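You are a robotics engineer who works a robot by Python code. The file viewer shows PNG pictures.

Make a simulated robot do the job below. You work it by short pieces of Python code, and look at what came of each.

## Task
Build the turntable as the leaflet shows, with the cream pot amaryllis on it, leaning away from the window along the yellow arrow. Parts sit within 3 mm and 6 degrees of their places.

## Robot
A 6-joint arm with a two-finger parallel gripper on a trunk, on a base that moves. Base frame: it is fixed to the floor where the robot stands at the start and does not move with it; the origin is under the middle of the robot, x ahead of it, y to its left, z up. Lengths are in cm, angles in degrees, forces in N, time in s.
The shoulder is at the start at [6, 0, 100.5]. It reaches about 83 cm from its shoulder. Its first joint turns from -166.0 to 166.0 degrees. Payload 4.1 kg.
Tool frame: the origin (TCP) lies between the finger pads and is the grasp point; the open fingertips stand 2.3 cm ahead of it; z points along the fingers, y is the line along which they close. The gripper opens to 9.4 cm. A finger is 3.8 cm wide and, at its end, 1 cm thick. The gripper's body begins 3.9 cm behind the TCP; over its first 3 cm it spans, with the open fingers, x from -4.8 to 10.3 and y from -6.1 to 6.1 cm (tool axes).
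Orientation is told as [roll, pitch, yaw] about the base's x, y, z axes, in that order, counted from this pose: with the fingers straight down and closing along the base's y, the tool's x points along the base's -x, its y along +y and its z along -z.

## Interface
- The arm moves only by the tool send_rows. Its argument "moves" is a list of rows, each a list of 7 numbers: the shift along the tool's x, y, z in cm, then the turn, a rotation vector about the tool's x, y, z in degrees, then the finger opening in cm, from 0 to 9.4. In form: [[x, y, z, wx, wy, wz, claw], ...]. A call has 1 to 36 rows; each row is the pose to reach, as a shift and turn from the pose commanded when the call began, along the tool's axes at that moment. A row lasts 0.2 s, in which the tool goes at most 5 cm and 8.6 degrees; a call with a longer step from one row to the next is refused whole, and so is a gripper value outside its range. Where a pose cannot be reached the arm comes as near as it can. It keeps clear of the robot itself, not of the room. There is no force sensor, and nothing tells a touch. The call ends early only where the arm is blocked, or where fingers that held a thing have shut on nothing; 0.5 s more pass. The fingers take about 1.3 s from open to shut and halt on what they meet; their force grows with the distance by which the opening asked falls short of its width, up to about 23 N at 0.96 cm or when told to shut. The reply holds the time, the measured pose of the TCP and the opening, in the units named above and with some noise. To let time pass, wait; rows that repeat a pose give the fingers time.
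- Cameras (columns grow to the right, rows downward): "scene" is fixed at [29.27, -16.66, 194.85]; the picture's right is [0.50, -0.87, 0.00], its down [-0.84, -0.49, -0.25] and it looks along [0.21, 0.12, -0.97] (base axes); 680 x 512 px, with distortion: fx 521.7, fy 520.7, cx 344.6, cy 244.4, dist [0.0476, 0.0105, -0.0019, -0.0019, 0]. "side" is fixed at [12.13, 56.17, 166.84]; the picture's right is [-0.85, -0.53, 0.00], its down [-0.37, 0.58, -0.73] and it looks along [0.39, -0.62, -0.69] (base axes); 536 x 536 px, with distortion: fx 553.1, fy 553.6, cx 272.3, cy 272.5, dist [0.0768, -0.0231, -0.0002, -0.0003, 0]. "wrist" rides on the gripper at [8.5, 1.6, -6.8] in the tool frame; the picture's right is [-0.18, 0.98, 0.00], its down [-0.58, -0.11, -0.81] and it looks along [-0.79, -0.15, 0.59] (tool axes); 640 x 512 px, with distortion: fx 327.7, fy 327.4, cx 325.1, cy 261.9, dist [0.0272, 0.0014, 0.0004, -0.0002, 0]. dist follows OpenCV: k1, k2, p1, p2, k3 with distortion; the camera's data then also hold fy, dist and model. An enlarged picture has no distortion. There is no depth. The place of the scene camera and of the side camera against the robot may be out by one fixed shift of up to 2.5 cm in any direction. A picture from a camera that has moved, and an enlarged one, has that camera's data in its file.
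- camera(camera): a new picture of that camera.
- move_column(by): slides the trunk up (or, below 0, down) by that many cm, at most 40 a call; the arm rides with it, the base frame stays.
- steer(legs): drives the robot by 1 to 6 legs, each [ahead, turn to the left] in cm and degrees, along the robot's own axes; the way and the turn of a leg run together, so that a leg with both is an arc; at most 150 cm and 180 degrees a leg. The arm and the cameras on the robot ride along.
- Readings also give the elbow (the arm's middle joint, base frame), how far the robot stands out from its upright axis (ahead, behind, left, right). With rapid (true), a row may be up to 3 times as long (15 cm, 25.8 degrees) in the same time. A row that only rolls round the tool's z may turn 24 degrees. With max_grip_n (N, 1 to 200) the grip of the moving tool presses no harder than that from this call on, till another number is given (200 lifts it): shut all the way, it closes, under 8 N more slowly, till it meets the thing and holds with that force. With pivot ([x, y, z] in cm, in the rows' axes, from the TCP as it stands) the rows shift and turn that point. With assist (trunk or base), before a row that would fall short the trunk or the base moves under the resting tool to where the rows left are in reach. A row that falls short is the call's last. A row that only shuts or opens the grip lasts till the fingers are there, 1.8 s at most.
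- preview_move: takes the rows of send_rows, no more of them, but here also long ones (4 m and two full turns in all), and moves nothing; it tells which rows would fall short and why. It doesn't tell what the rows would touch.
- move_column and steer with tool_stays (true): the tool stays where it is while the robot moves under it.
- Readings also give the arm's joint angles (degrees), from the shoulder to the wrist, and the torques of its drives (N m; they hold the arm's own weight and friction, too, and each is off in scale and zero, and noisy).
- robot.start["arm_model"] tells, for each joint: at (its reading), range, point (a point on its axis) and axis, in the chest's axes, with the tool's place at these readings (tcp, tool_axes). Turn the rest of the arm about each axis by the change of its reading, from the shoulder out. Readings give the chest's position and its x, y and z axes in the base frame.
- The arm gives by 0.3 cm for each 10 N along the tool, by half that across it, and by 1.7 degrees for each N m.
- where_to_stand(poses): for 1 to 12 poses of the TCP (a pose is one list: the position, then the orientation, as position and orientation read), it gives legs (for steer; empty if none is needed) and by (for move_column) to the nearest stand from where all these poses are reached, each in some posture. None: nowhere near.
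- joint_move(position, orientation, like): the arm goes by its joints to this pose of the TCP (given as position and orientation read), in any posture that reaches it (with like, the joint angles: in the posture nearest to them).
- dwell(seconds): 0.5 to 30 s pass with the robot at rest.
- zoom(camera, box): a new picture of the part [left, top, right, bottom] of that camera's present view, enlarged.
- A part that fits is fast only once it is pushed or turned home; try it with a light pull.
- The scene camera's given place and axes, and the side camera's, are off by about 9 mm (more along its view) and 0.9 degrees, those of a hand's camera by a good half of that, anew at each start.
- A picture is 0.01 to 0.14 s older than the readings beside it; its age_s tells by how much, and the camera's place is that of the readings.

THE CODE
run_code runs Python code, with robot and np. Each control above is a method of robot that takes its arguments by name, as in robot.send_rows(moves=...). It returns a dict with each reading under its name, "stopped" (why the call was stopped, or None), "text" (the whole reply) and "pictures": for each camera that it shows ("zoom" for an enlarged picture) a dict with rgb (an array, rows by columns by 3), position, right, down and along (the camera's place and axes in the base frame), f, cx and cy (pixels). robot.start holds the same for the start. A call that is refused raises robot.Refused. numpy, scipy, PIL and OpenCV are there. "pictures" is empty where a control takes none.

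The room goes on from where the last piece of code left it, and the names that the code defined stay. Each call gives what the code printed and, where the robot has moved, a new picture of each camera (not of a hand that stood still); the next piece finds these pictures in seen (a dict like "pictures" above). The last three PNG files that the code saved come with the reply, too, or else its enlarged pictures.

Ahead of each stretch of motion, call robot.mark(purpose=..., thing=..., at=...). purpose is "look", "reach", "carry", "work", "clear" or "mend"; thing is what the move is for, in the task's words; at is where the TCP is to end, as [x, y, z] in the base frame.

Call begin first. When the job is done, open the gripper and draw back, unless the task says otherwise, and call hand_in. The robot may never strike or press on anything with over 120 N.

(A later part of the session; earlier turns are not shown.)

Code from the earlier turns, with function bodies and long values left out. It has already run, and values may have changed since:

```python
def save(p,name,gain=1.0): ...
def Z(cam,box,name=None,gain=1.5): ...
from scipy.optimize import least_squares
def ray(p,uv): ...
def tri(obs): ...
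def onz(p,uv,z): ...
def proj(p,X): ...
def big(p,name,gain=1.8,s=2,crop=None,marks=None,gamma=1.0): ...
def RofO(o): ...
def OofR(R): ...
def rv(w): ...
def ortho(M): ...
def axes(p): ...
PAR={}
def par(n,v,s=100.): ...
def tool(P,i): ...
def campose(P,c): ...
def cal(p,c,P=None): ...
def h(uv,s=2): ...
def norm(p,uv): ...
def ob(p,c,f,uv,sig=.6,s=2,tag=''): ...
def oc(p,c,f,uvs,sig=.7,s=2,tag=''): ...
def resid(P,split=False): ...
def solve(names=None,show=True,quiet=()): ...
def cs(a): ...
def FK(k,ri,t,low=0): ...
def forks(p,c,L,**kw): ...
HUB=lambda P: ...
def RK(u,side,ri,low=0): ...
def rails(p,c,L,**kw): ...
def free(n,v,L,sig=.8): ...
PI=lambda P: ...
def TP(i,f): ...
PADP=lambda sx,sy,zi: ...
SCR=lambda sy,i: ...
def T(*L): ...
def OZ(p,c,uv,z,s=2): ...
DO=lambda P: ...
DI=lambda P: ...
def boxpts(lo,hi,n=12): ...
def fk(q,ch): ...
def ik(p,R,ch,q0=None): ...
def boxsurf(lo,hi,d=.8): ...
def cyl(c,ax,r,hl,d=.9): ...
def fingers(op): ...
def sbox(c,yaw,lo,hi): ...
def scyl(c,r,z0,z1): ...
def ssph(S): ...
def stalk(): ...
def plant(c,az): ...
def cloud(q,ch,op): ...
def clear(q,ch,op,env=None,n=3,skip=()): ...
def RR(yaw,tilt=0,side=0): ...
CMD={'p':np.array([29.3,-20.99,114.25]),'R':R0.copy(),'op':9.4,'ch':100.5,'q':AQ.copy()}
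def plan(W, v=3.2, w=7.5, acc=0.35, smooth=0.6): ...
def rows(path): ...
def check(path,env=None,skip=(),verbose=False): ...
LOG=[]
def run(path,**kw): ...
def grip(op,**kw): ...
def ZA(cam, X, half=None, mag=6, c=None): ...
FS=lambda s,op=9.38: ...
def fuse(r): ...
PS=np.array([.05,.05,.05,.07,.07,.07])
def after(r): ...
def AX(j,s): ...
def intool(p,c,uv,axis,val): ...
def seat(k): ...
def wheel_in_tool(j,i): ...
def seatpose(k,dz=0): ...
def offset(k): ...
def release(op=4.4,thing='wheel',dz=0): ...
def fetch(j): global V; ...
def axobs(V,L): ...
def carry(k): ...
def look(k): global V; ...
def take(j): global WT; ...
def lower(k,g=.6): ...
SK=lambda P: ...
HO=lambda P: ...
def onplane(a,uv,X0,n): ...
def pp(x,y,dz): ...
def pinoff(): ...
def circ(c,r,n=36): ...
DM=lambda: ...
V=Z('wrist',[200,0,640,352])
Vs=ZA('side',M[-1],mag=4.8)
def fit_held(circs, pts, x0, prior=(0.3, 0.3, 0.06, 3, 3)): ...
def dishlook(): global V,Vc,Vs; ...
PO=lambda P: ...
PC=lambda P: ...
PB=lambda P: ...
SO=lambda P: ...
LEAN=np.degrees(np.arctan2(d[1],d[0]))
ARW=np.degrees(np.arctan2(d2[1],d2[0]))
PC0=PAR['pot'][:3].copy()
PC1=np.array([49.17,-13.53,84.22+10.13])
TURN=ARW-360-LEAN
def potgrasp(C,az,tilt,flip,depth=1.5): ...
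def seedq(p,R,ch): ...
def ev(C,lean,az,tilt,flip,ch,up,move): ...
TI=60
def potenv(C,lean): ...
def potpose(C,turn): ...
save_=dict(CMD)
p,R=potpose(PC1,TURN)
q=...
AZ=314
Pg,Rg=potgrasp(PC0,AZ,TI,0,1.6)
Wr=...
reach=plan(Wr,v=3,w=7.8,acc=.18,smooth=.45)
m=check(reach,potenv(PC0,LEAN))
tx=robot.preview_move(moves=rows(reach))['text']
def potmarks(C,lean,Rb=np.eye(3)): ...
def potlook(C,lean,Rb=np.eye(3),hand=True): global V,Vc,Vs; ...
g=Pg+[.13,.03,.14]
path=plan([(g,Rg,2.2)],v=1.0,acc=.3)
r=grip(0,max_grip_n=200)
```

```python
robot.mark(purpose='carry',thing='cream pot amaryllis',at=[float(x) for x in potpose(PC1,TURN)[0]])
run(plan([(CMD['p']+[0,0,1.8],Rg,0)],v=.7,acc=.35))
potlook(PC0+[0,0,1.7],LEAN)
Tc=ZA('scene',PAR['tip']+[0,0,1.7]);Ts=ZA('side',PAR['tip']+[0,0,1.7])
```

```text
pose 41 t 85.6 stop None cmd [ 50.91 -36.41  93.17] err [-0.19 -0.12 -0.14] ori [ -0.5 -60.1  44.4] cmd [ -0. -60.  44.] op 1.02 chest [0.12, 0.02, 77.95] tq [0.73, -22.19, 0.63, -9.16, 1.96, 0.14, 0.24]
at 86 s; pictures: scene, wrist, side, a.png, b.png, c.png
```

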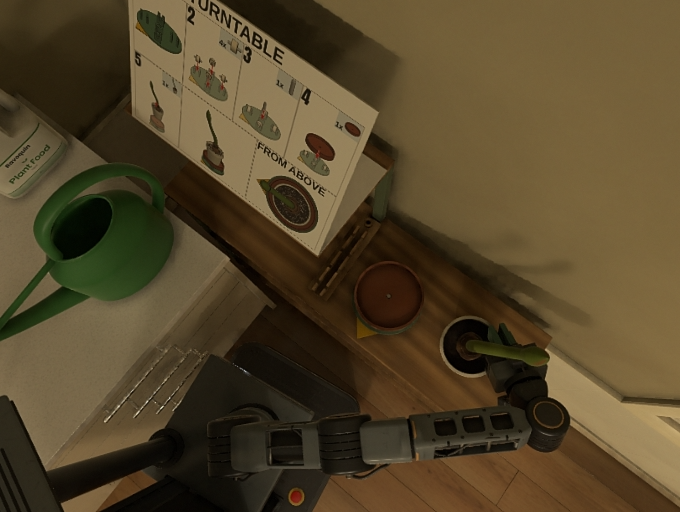

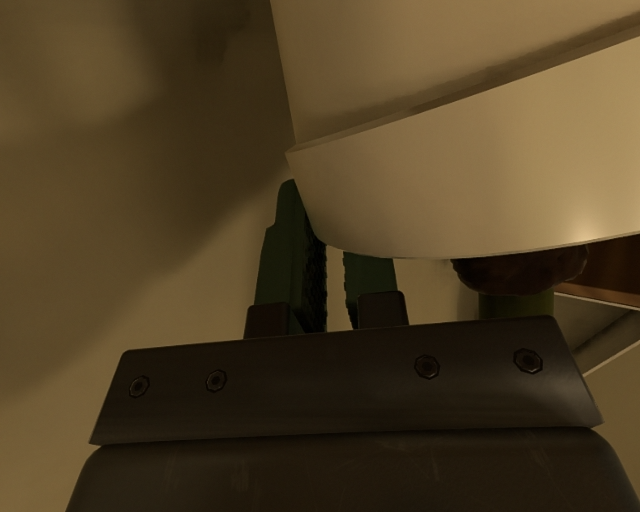

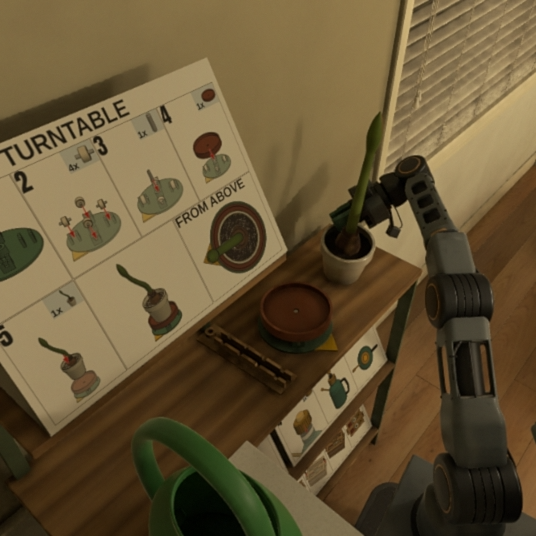

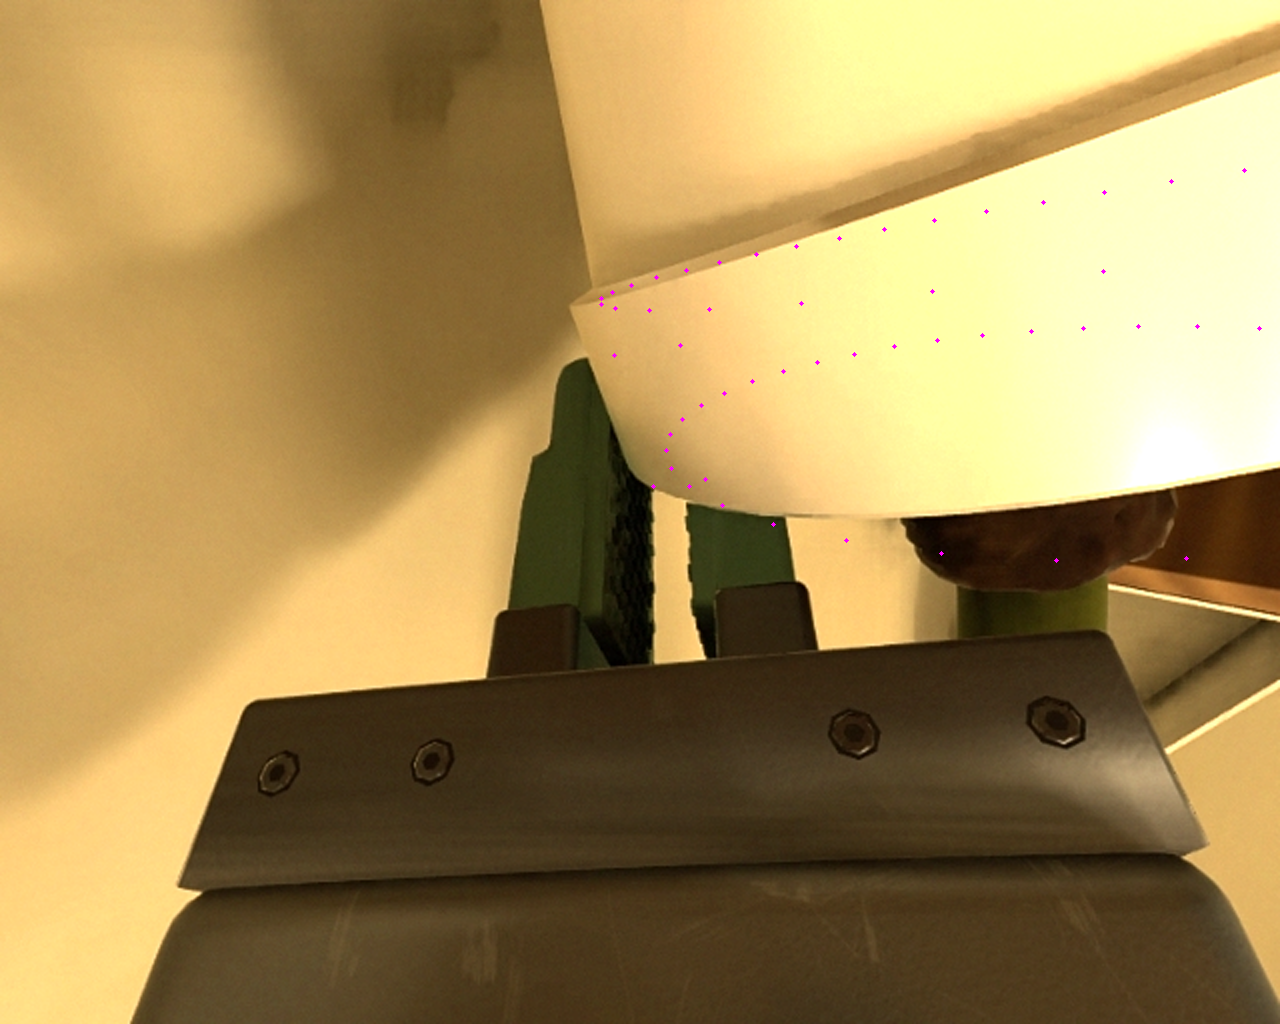

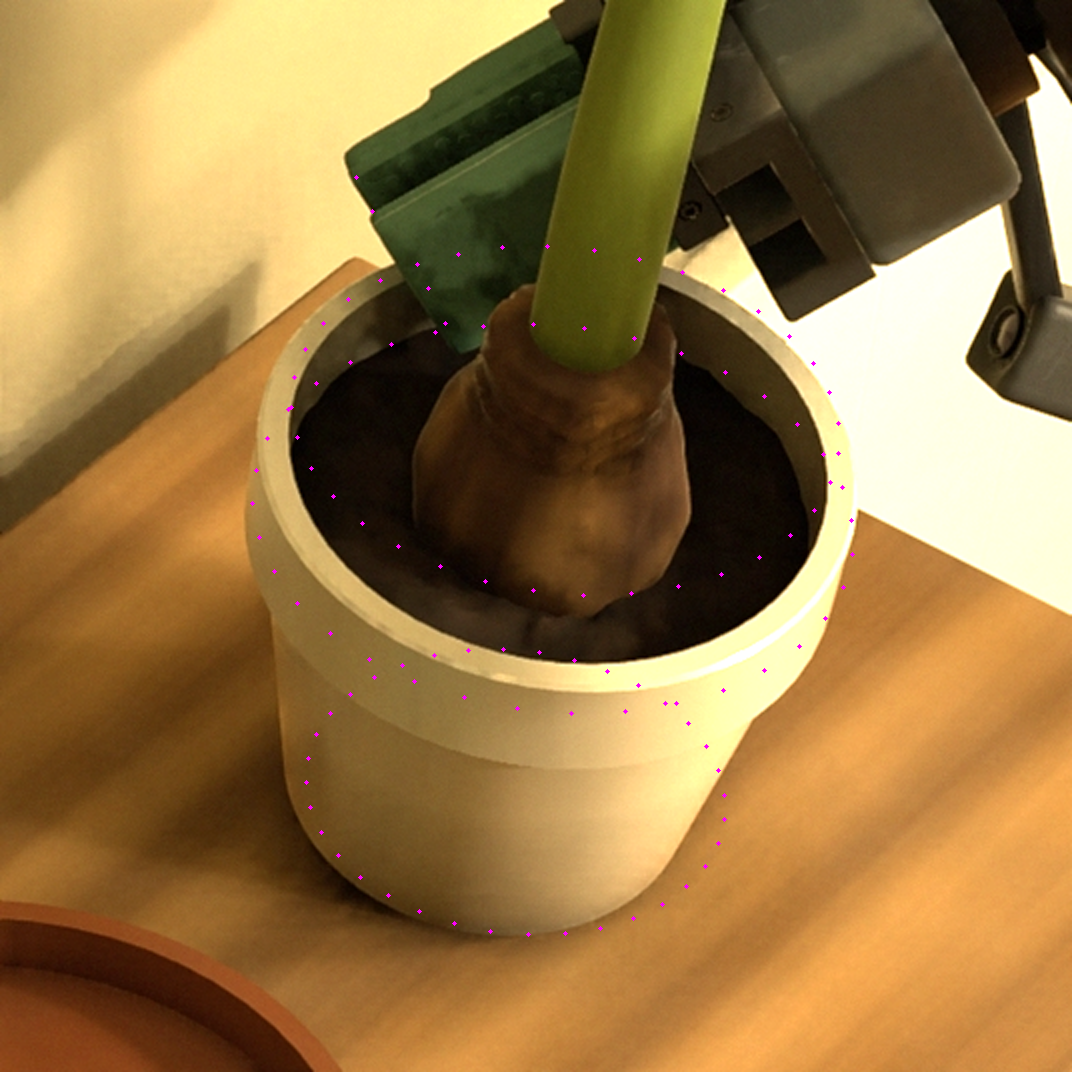

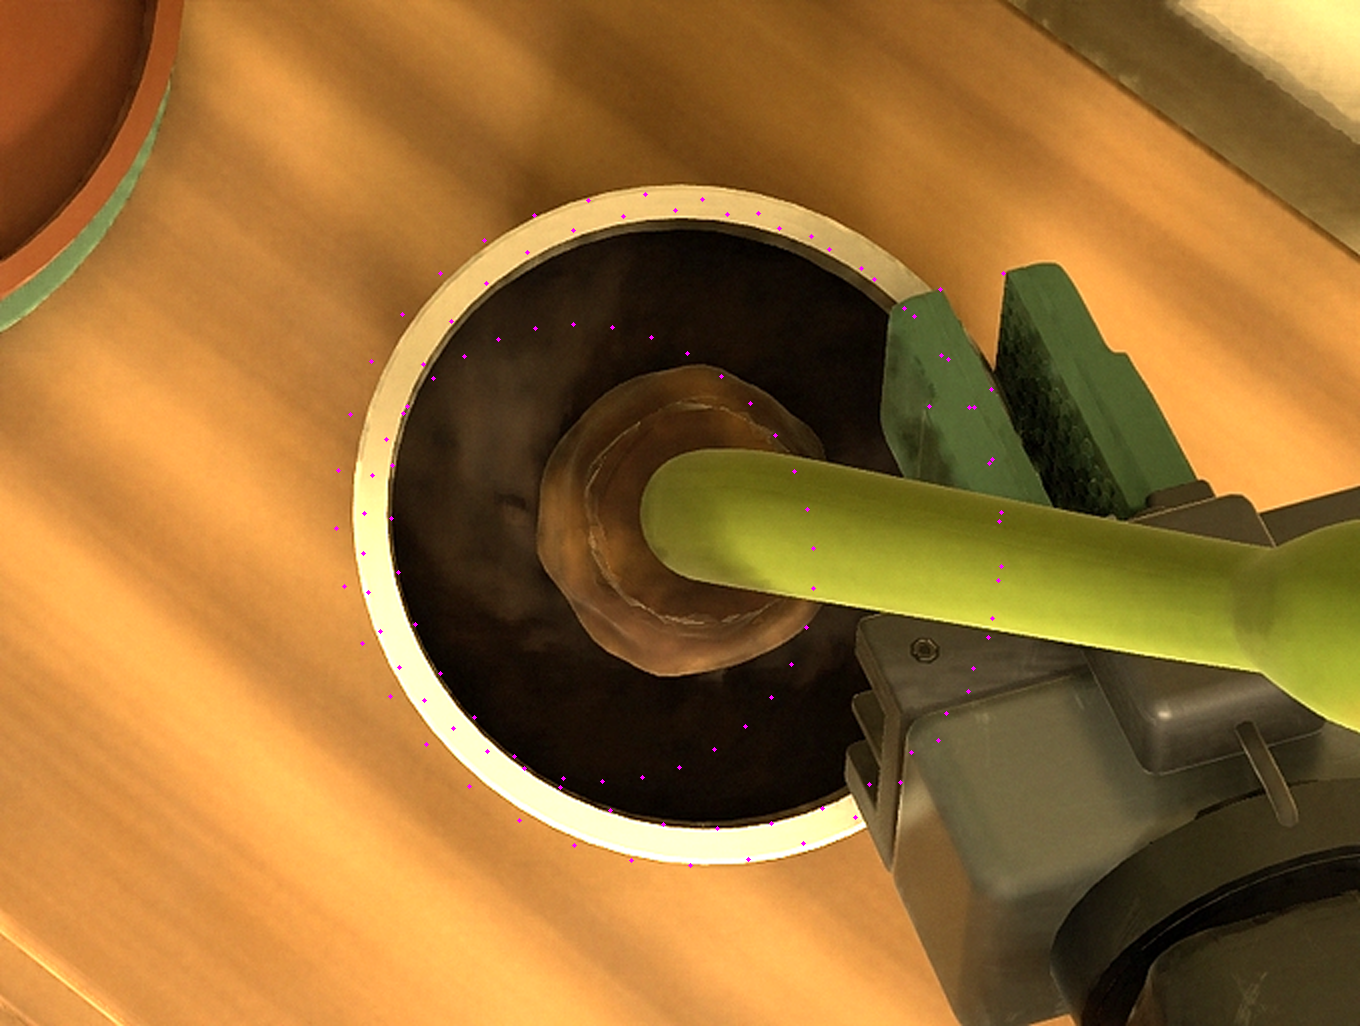

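```python
def fitpot(circs,tips,x0):
    # x: rim centre(3), tilt rotvec (2, base axes), lean azimuth
    RY=[[ray(cal(p,c),h(uv)) for uv in uvs] for p,c,_,_,uvs in circs];TY=[ray(cal(p,c),h(uv)) for p,c,uv in tips]
    def f(x):
        C=x[:3];Rb=rv([x[3],x[4],0]);n=Rb[:,2];e=[]
        for (p,c,rad,hh,uvs),rys in zip(circs,RY):
            for o,d in rys:
                c0=C+n*hh;X=o+d*((c0-o)@n)/(d@n);e.append((np.linalg.norm(X-c0)-rad)/.03)
        for o,d in TY: e+=list(np.cross(C+Rb@(cs(x[5])*9.62+[0,0,27.22])-o,d)/.05)
        return np.r_[e,(x-x0)/100]
    r=least_squares(f,np.array(x0,float));x=r.x;Rb=rv([x[3],x[4],0]);B=x[:3]+circ([0,0,-10.13],4.37)@Rb.T
    print('pot',x.round(2),'rms',np.sqrt(np.mean(r.fun**2)).round(2),'tilt',np.hypot(x[3],x[4]).round(1),'toward',np.degrees(np.arctan2(Rb[1,2],Rb[0,2])).round(0),'foot centre',B.mean(0).round(2),'lowest',B[:,2].min().round(2));return x
big(Tc,'a.png',2,s=2);big(Ts,'b.png',2,s=2)
x41=fitpot([(Vc,'scene',5.4,0,[(388,510),(690,218),(705,828),(480,305),(480,735),(850,270)]),(Vs,'side',5.4,0,[(289,445),(826,480),(590,663),(400,609),(760,340),(340,335)]),(Vs,'side',4.37,-10.13,[(520,935),(340,870),(650,880)]),(Vs,'side',6,-2.52,[(570,768),(400,725)])],[(seen['scene'],'scene',(1099,721)),(seen['side'],'side',(759,222))],np.r_[PC0,0,0,LEAN])
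print([(l[0],l[2]['joint torques']) for l in LOG[-5:]])
```

```text
pot [ 47.1  -32.59  90.55  -6.29  -6.47 -74.09] rms 2.27 tilt 9.0 toward 136.0 foot centre [ 48.24 -33.7   80.54] lowest 79.86
[(37, [0.29, -12.36, 0.23, -8.08, 0.05, 0.17, 0.09]), (38, [0.61, -18.54, 0.38, -7.18, 0.91, 0.02, 0.03]), (39, [0.0, -17.4, 0.29, -7.08, 0.88, 0.11, 0.1]), (40, [0.74, -18.6, 0.25, -7.54, 1.0, -0.36, 0.02]), (41, [0.73, -22.19, 0.63, -9.16, 1.96, 0.14, 0.24])]
at 86 s; pictures: a.png, b.png
```

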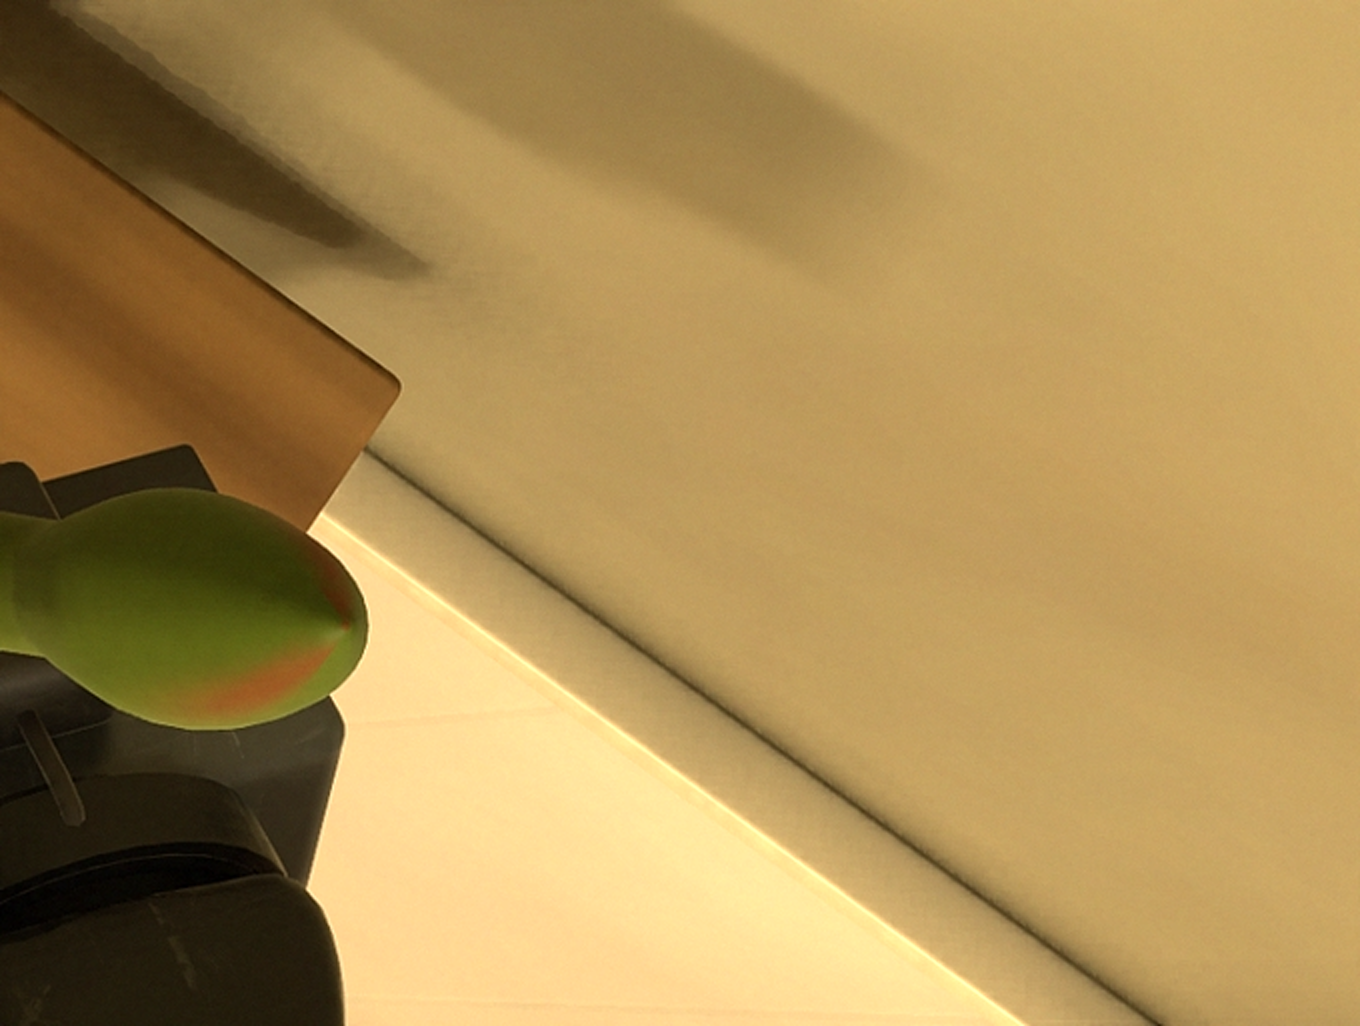

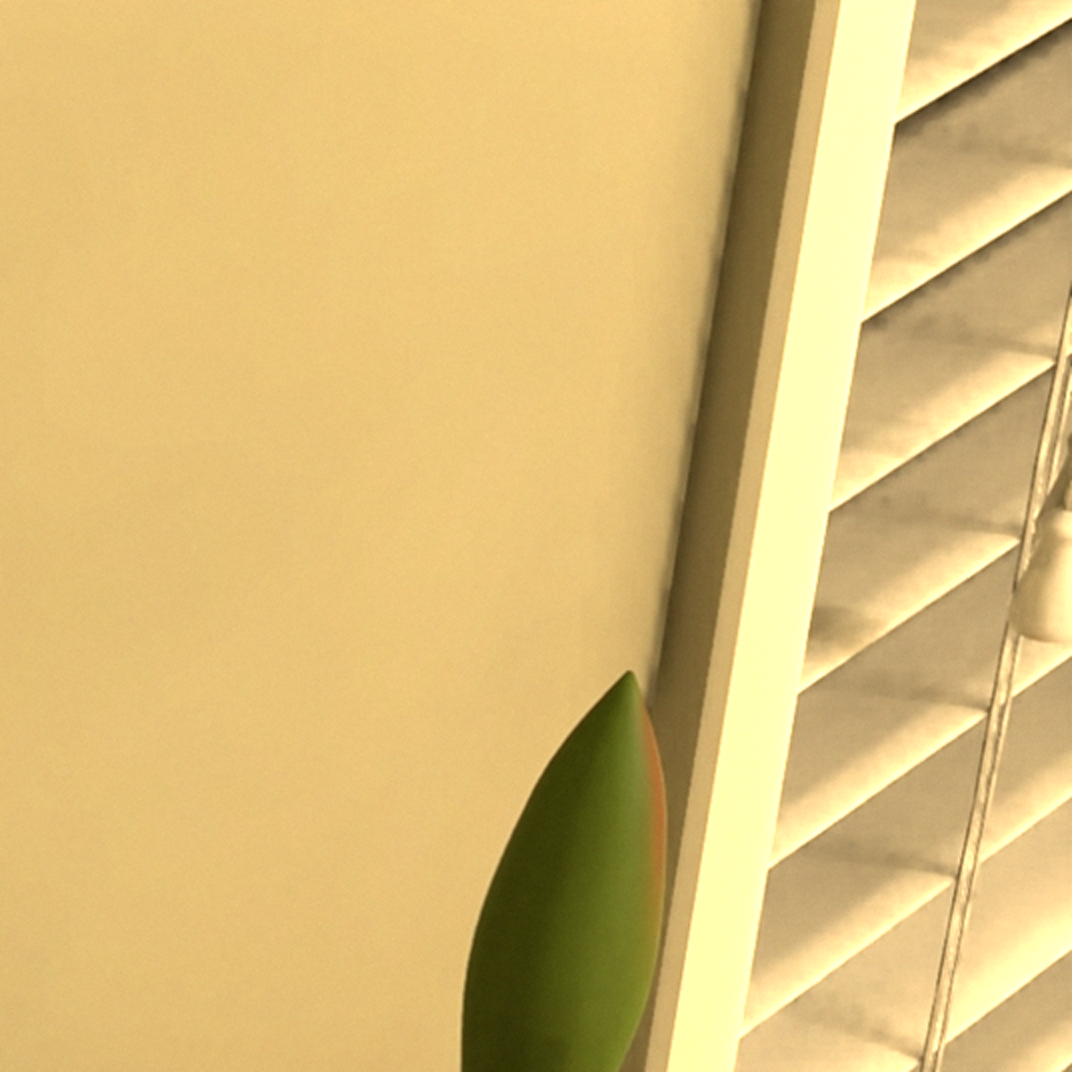

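```python
c41=[(Vc,'scene',5.4,0,[(388,510),(690,218),(705,828),(850,270)]),(Vs,'side',5.4,0,[(289,445),(826,480),(590,663),(400,609)]),(Vs,'side',4.37,-10.13,[(520,935),(340,870),(650,880)]),(Vs,'side',6,-2.52,[(570,768)])]
x41=fitpot(c41,[(Tc,'scene',(349,626)),(Ts,'side',(630,671))],x41)
V41=V
run(plan([(CMD['p']+[0,0,1.0],Rg,0)],v=.45,acc=.4))
potlook(x41[:3]+[0,0,1],x41[5],rv([x41[3],x41[4],0]))
```

```text
pot [ 47.12 -32.51  90.61  -6.5   -6.5  -74.08] rms 0.93 tilt 9.2 toward 135.0 foot centre [ 48.26 -33.66  80.61] lowest 79.92
pose 42 t 86.8 stop None cmd [ 50.91 -36.41  94.17] err [-0.08 -0.08 -0.04] ori [  0.2 -60.2  43.7] cmd [ -0. -60.  44.] op 0.83 chest [0.1, 0.02, 77.96] tq [-0.09, -20.35, 0.53, -8.33, 1.59, 0.34, 0.26]
at 87 s; pictures: scene, wrist, side, a.png, b.png, c.png
```

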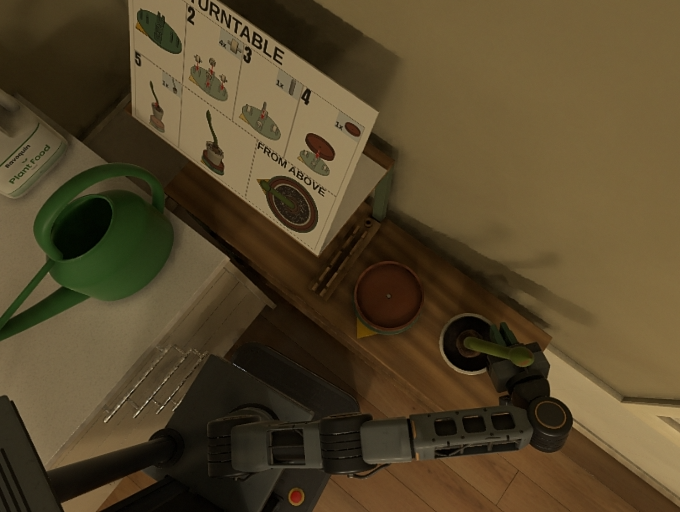

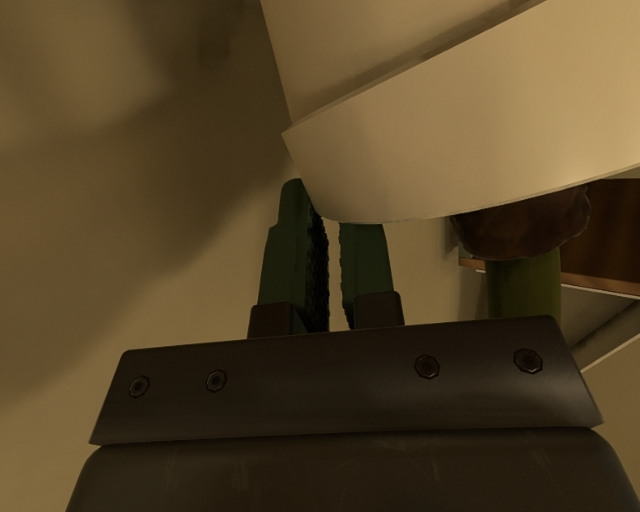

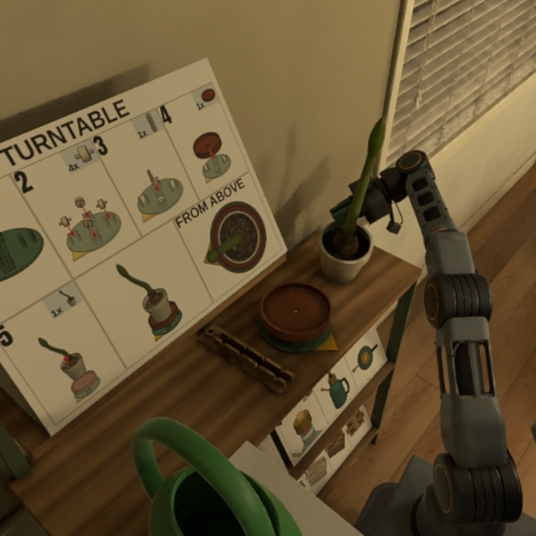

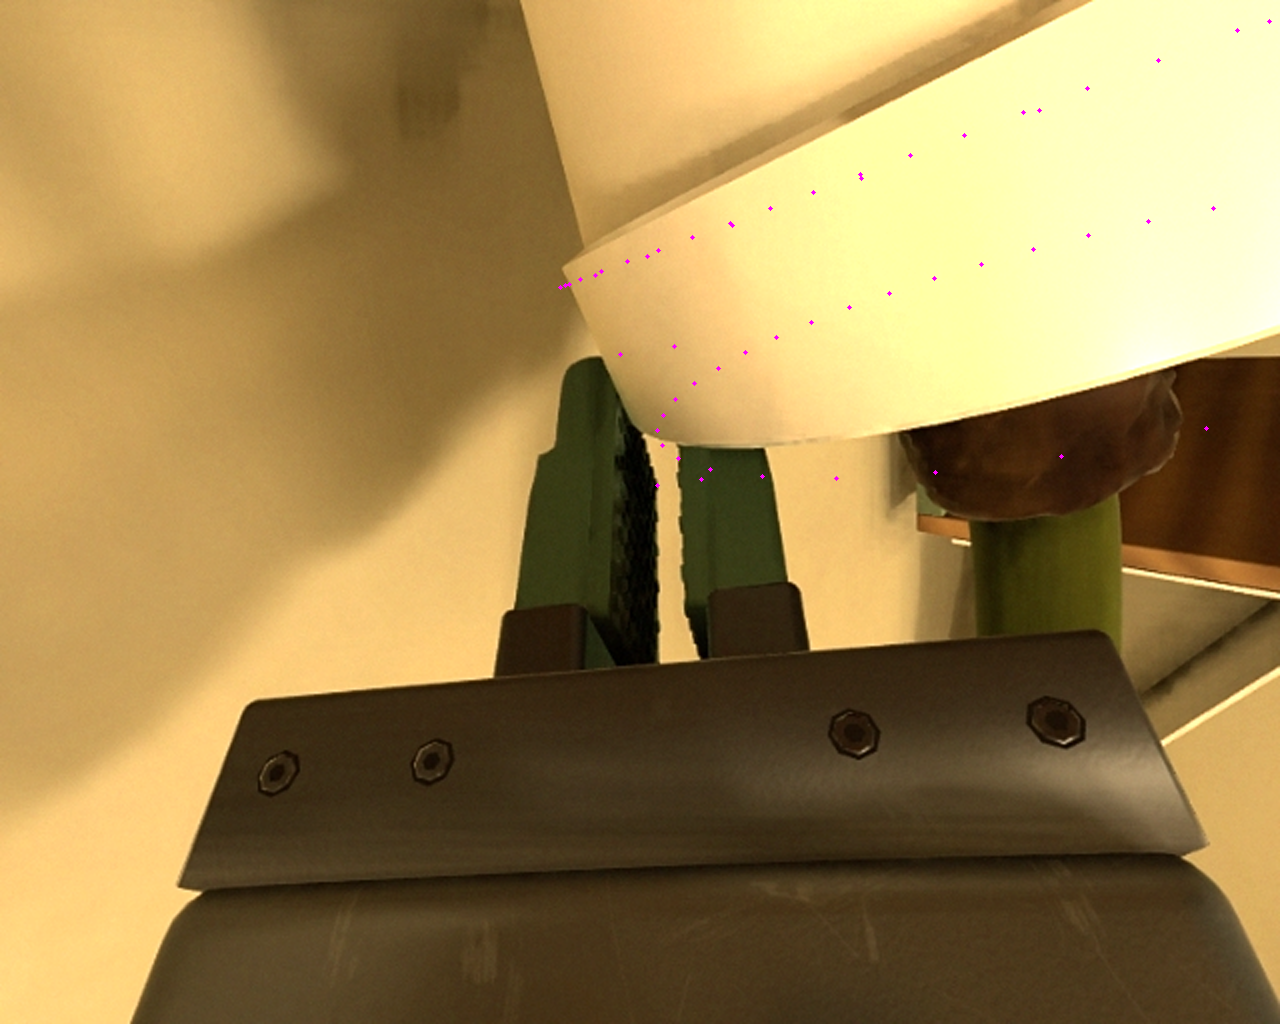

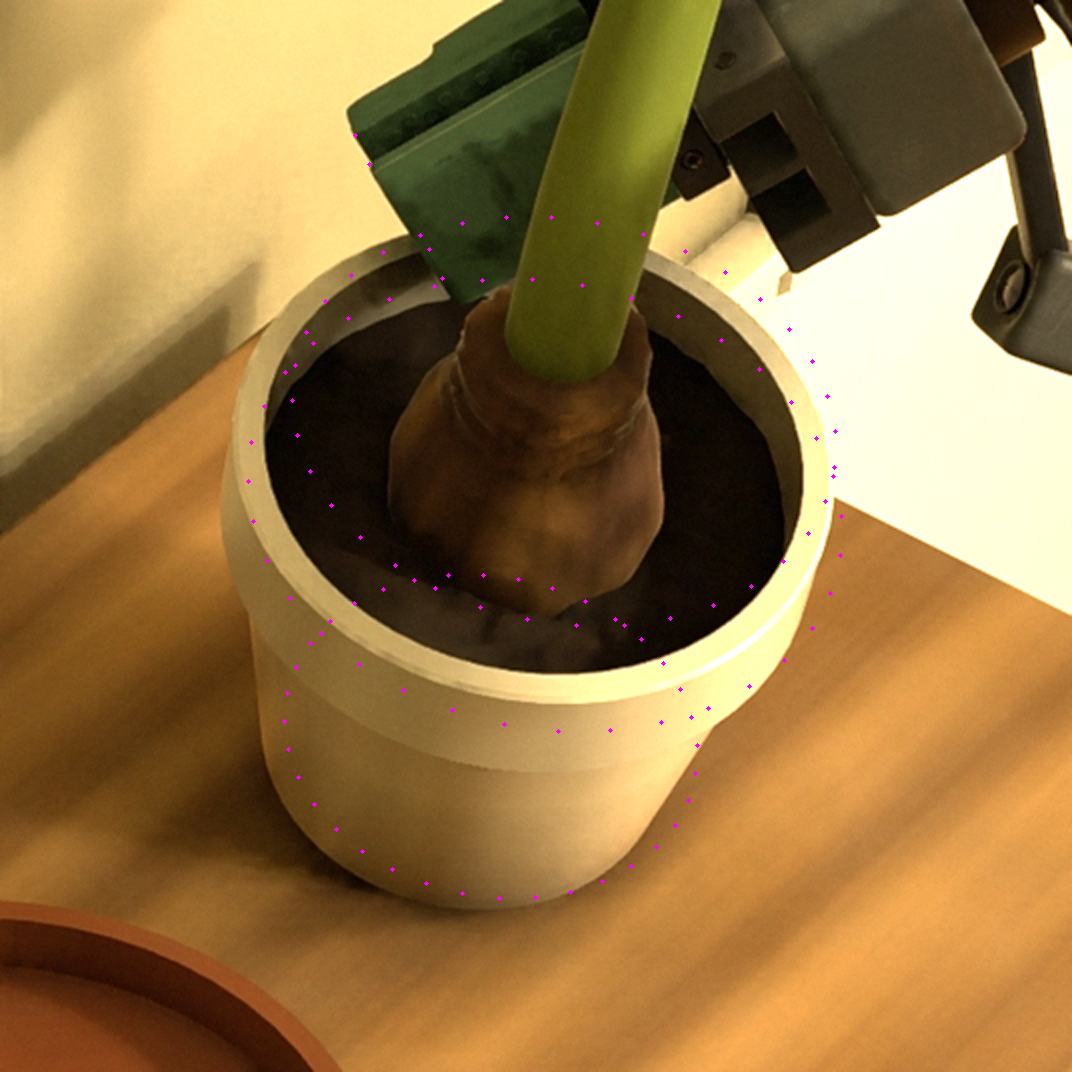

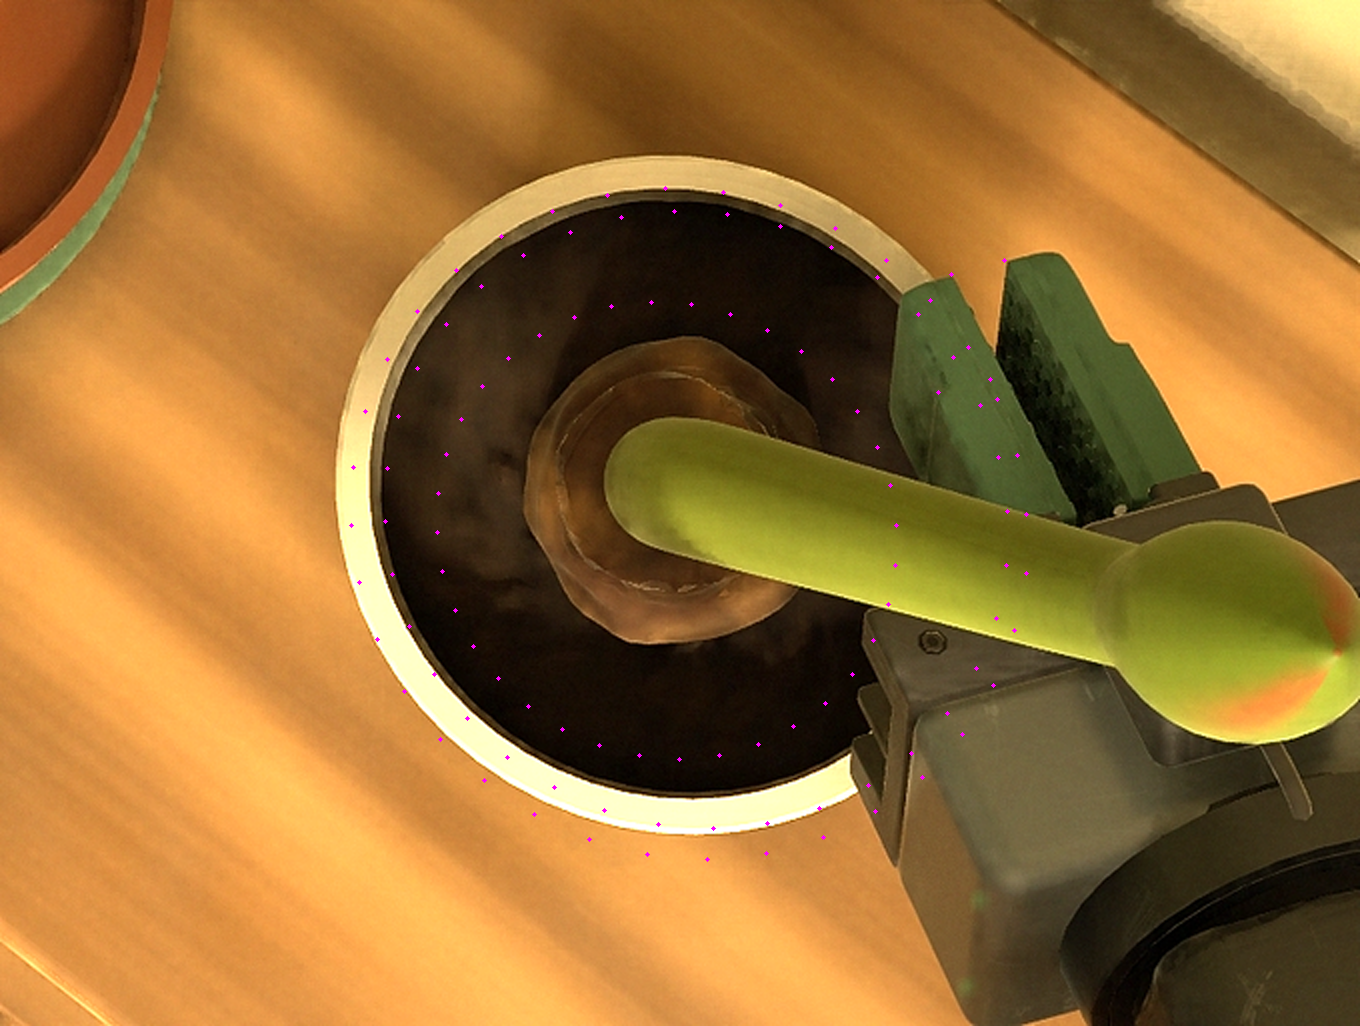

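```python
x42=fitpot([(Vc,'scene',5.4,0,[(370,485),(670,188),(690,798),(850,253)]),(Vs,'side',5.4,0,[(264,445),(804,480),(565,675),(370,615)]),(Vs,'side',4.37,-10.13,[(490,910),(320,850),(630,850)]),(Vs,'side',6,-2.52,[(545,772)])],[(Vc,'scene',(1336,655)),(seen['side'],'side',(767,235))],x41)
Rb=rv([x42[3],x42[4],0]);B=x42[:3]+circ([0,0,-10.13],4.37,360)@Rb.T;K=B[B[:,2].argmin()]
t,R=tool(PAR,CMD['i']);G=t+R@np.array([1.85,0,2.3])+[0,0,.6];print('pivot',K,'grip',G)
w=np.array([x42[3],x42[4],0]);c=CMD['p'].copy()
path=[(c+K+rv(-w*s)@(G-K)-G,Rg,0) for s in (.04,.14,.28,.44,.6,.75,.87,.96,1.0)]
Cn=K+rv(-w)@(x42[:3]-K);print(path[-1][0],Cn,ik(path[-1][0],Rg,CMD['ch'],CMD['q']))
tx=robot.preview_move(moves=rows(path))['text'];print(tx);assert 'every row' in tx
robot.mark(purpose='mend',thing='cream pot amaryllis',at=[float(x) for x in path[-1][0]])
run(path);potlook(Cn,x42[5])
```

```text
pot [ 47.49 -32.16  90.73 -10.69  -8.65 -79.17] rms 1.27 tilt 13.8 toward 129.0 foot centre [ 49.01 -34.03  80.89] lowest 79.85
pivot [ 46.33734033 -30.73307116  79.84667257] grip [ 51.60301024 -35.73924765  91.97785944]
[ 52.59143724 -38.48895776  92.11037479] [ 49.08747044 -34.12919902  89.97667257] (array([ 54.10951309,  55.73566427,   0.        ,  26.01221035,  60.89282772, 101.10502779, -86.81693435]), np.float64(0.00014207506317512526))
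every row is in reach
pose 43 t 89.0 stop None cmd [ 52.59 -38.49  92.11] err [-0.21  0.02  0.08] ori [  0.5 -60.3  43.6] cmd [ -0. -60.  44.] op 0.67 chest [0.09, 0.02, 77.96] tq [-0.07, -20.26, 0.49, -6.67, 0.85, 0.48, 0.1]
at 89 s; pictures: scene, wrist, side, a.png, b.png, c.png
```

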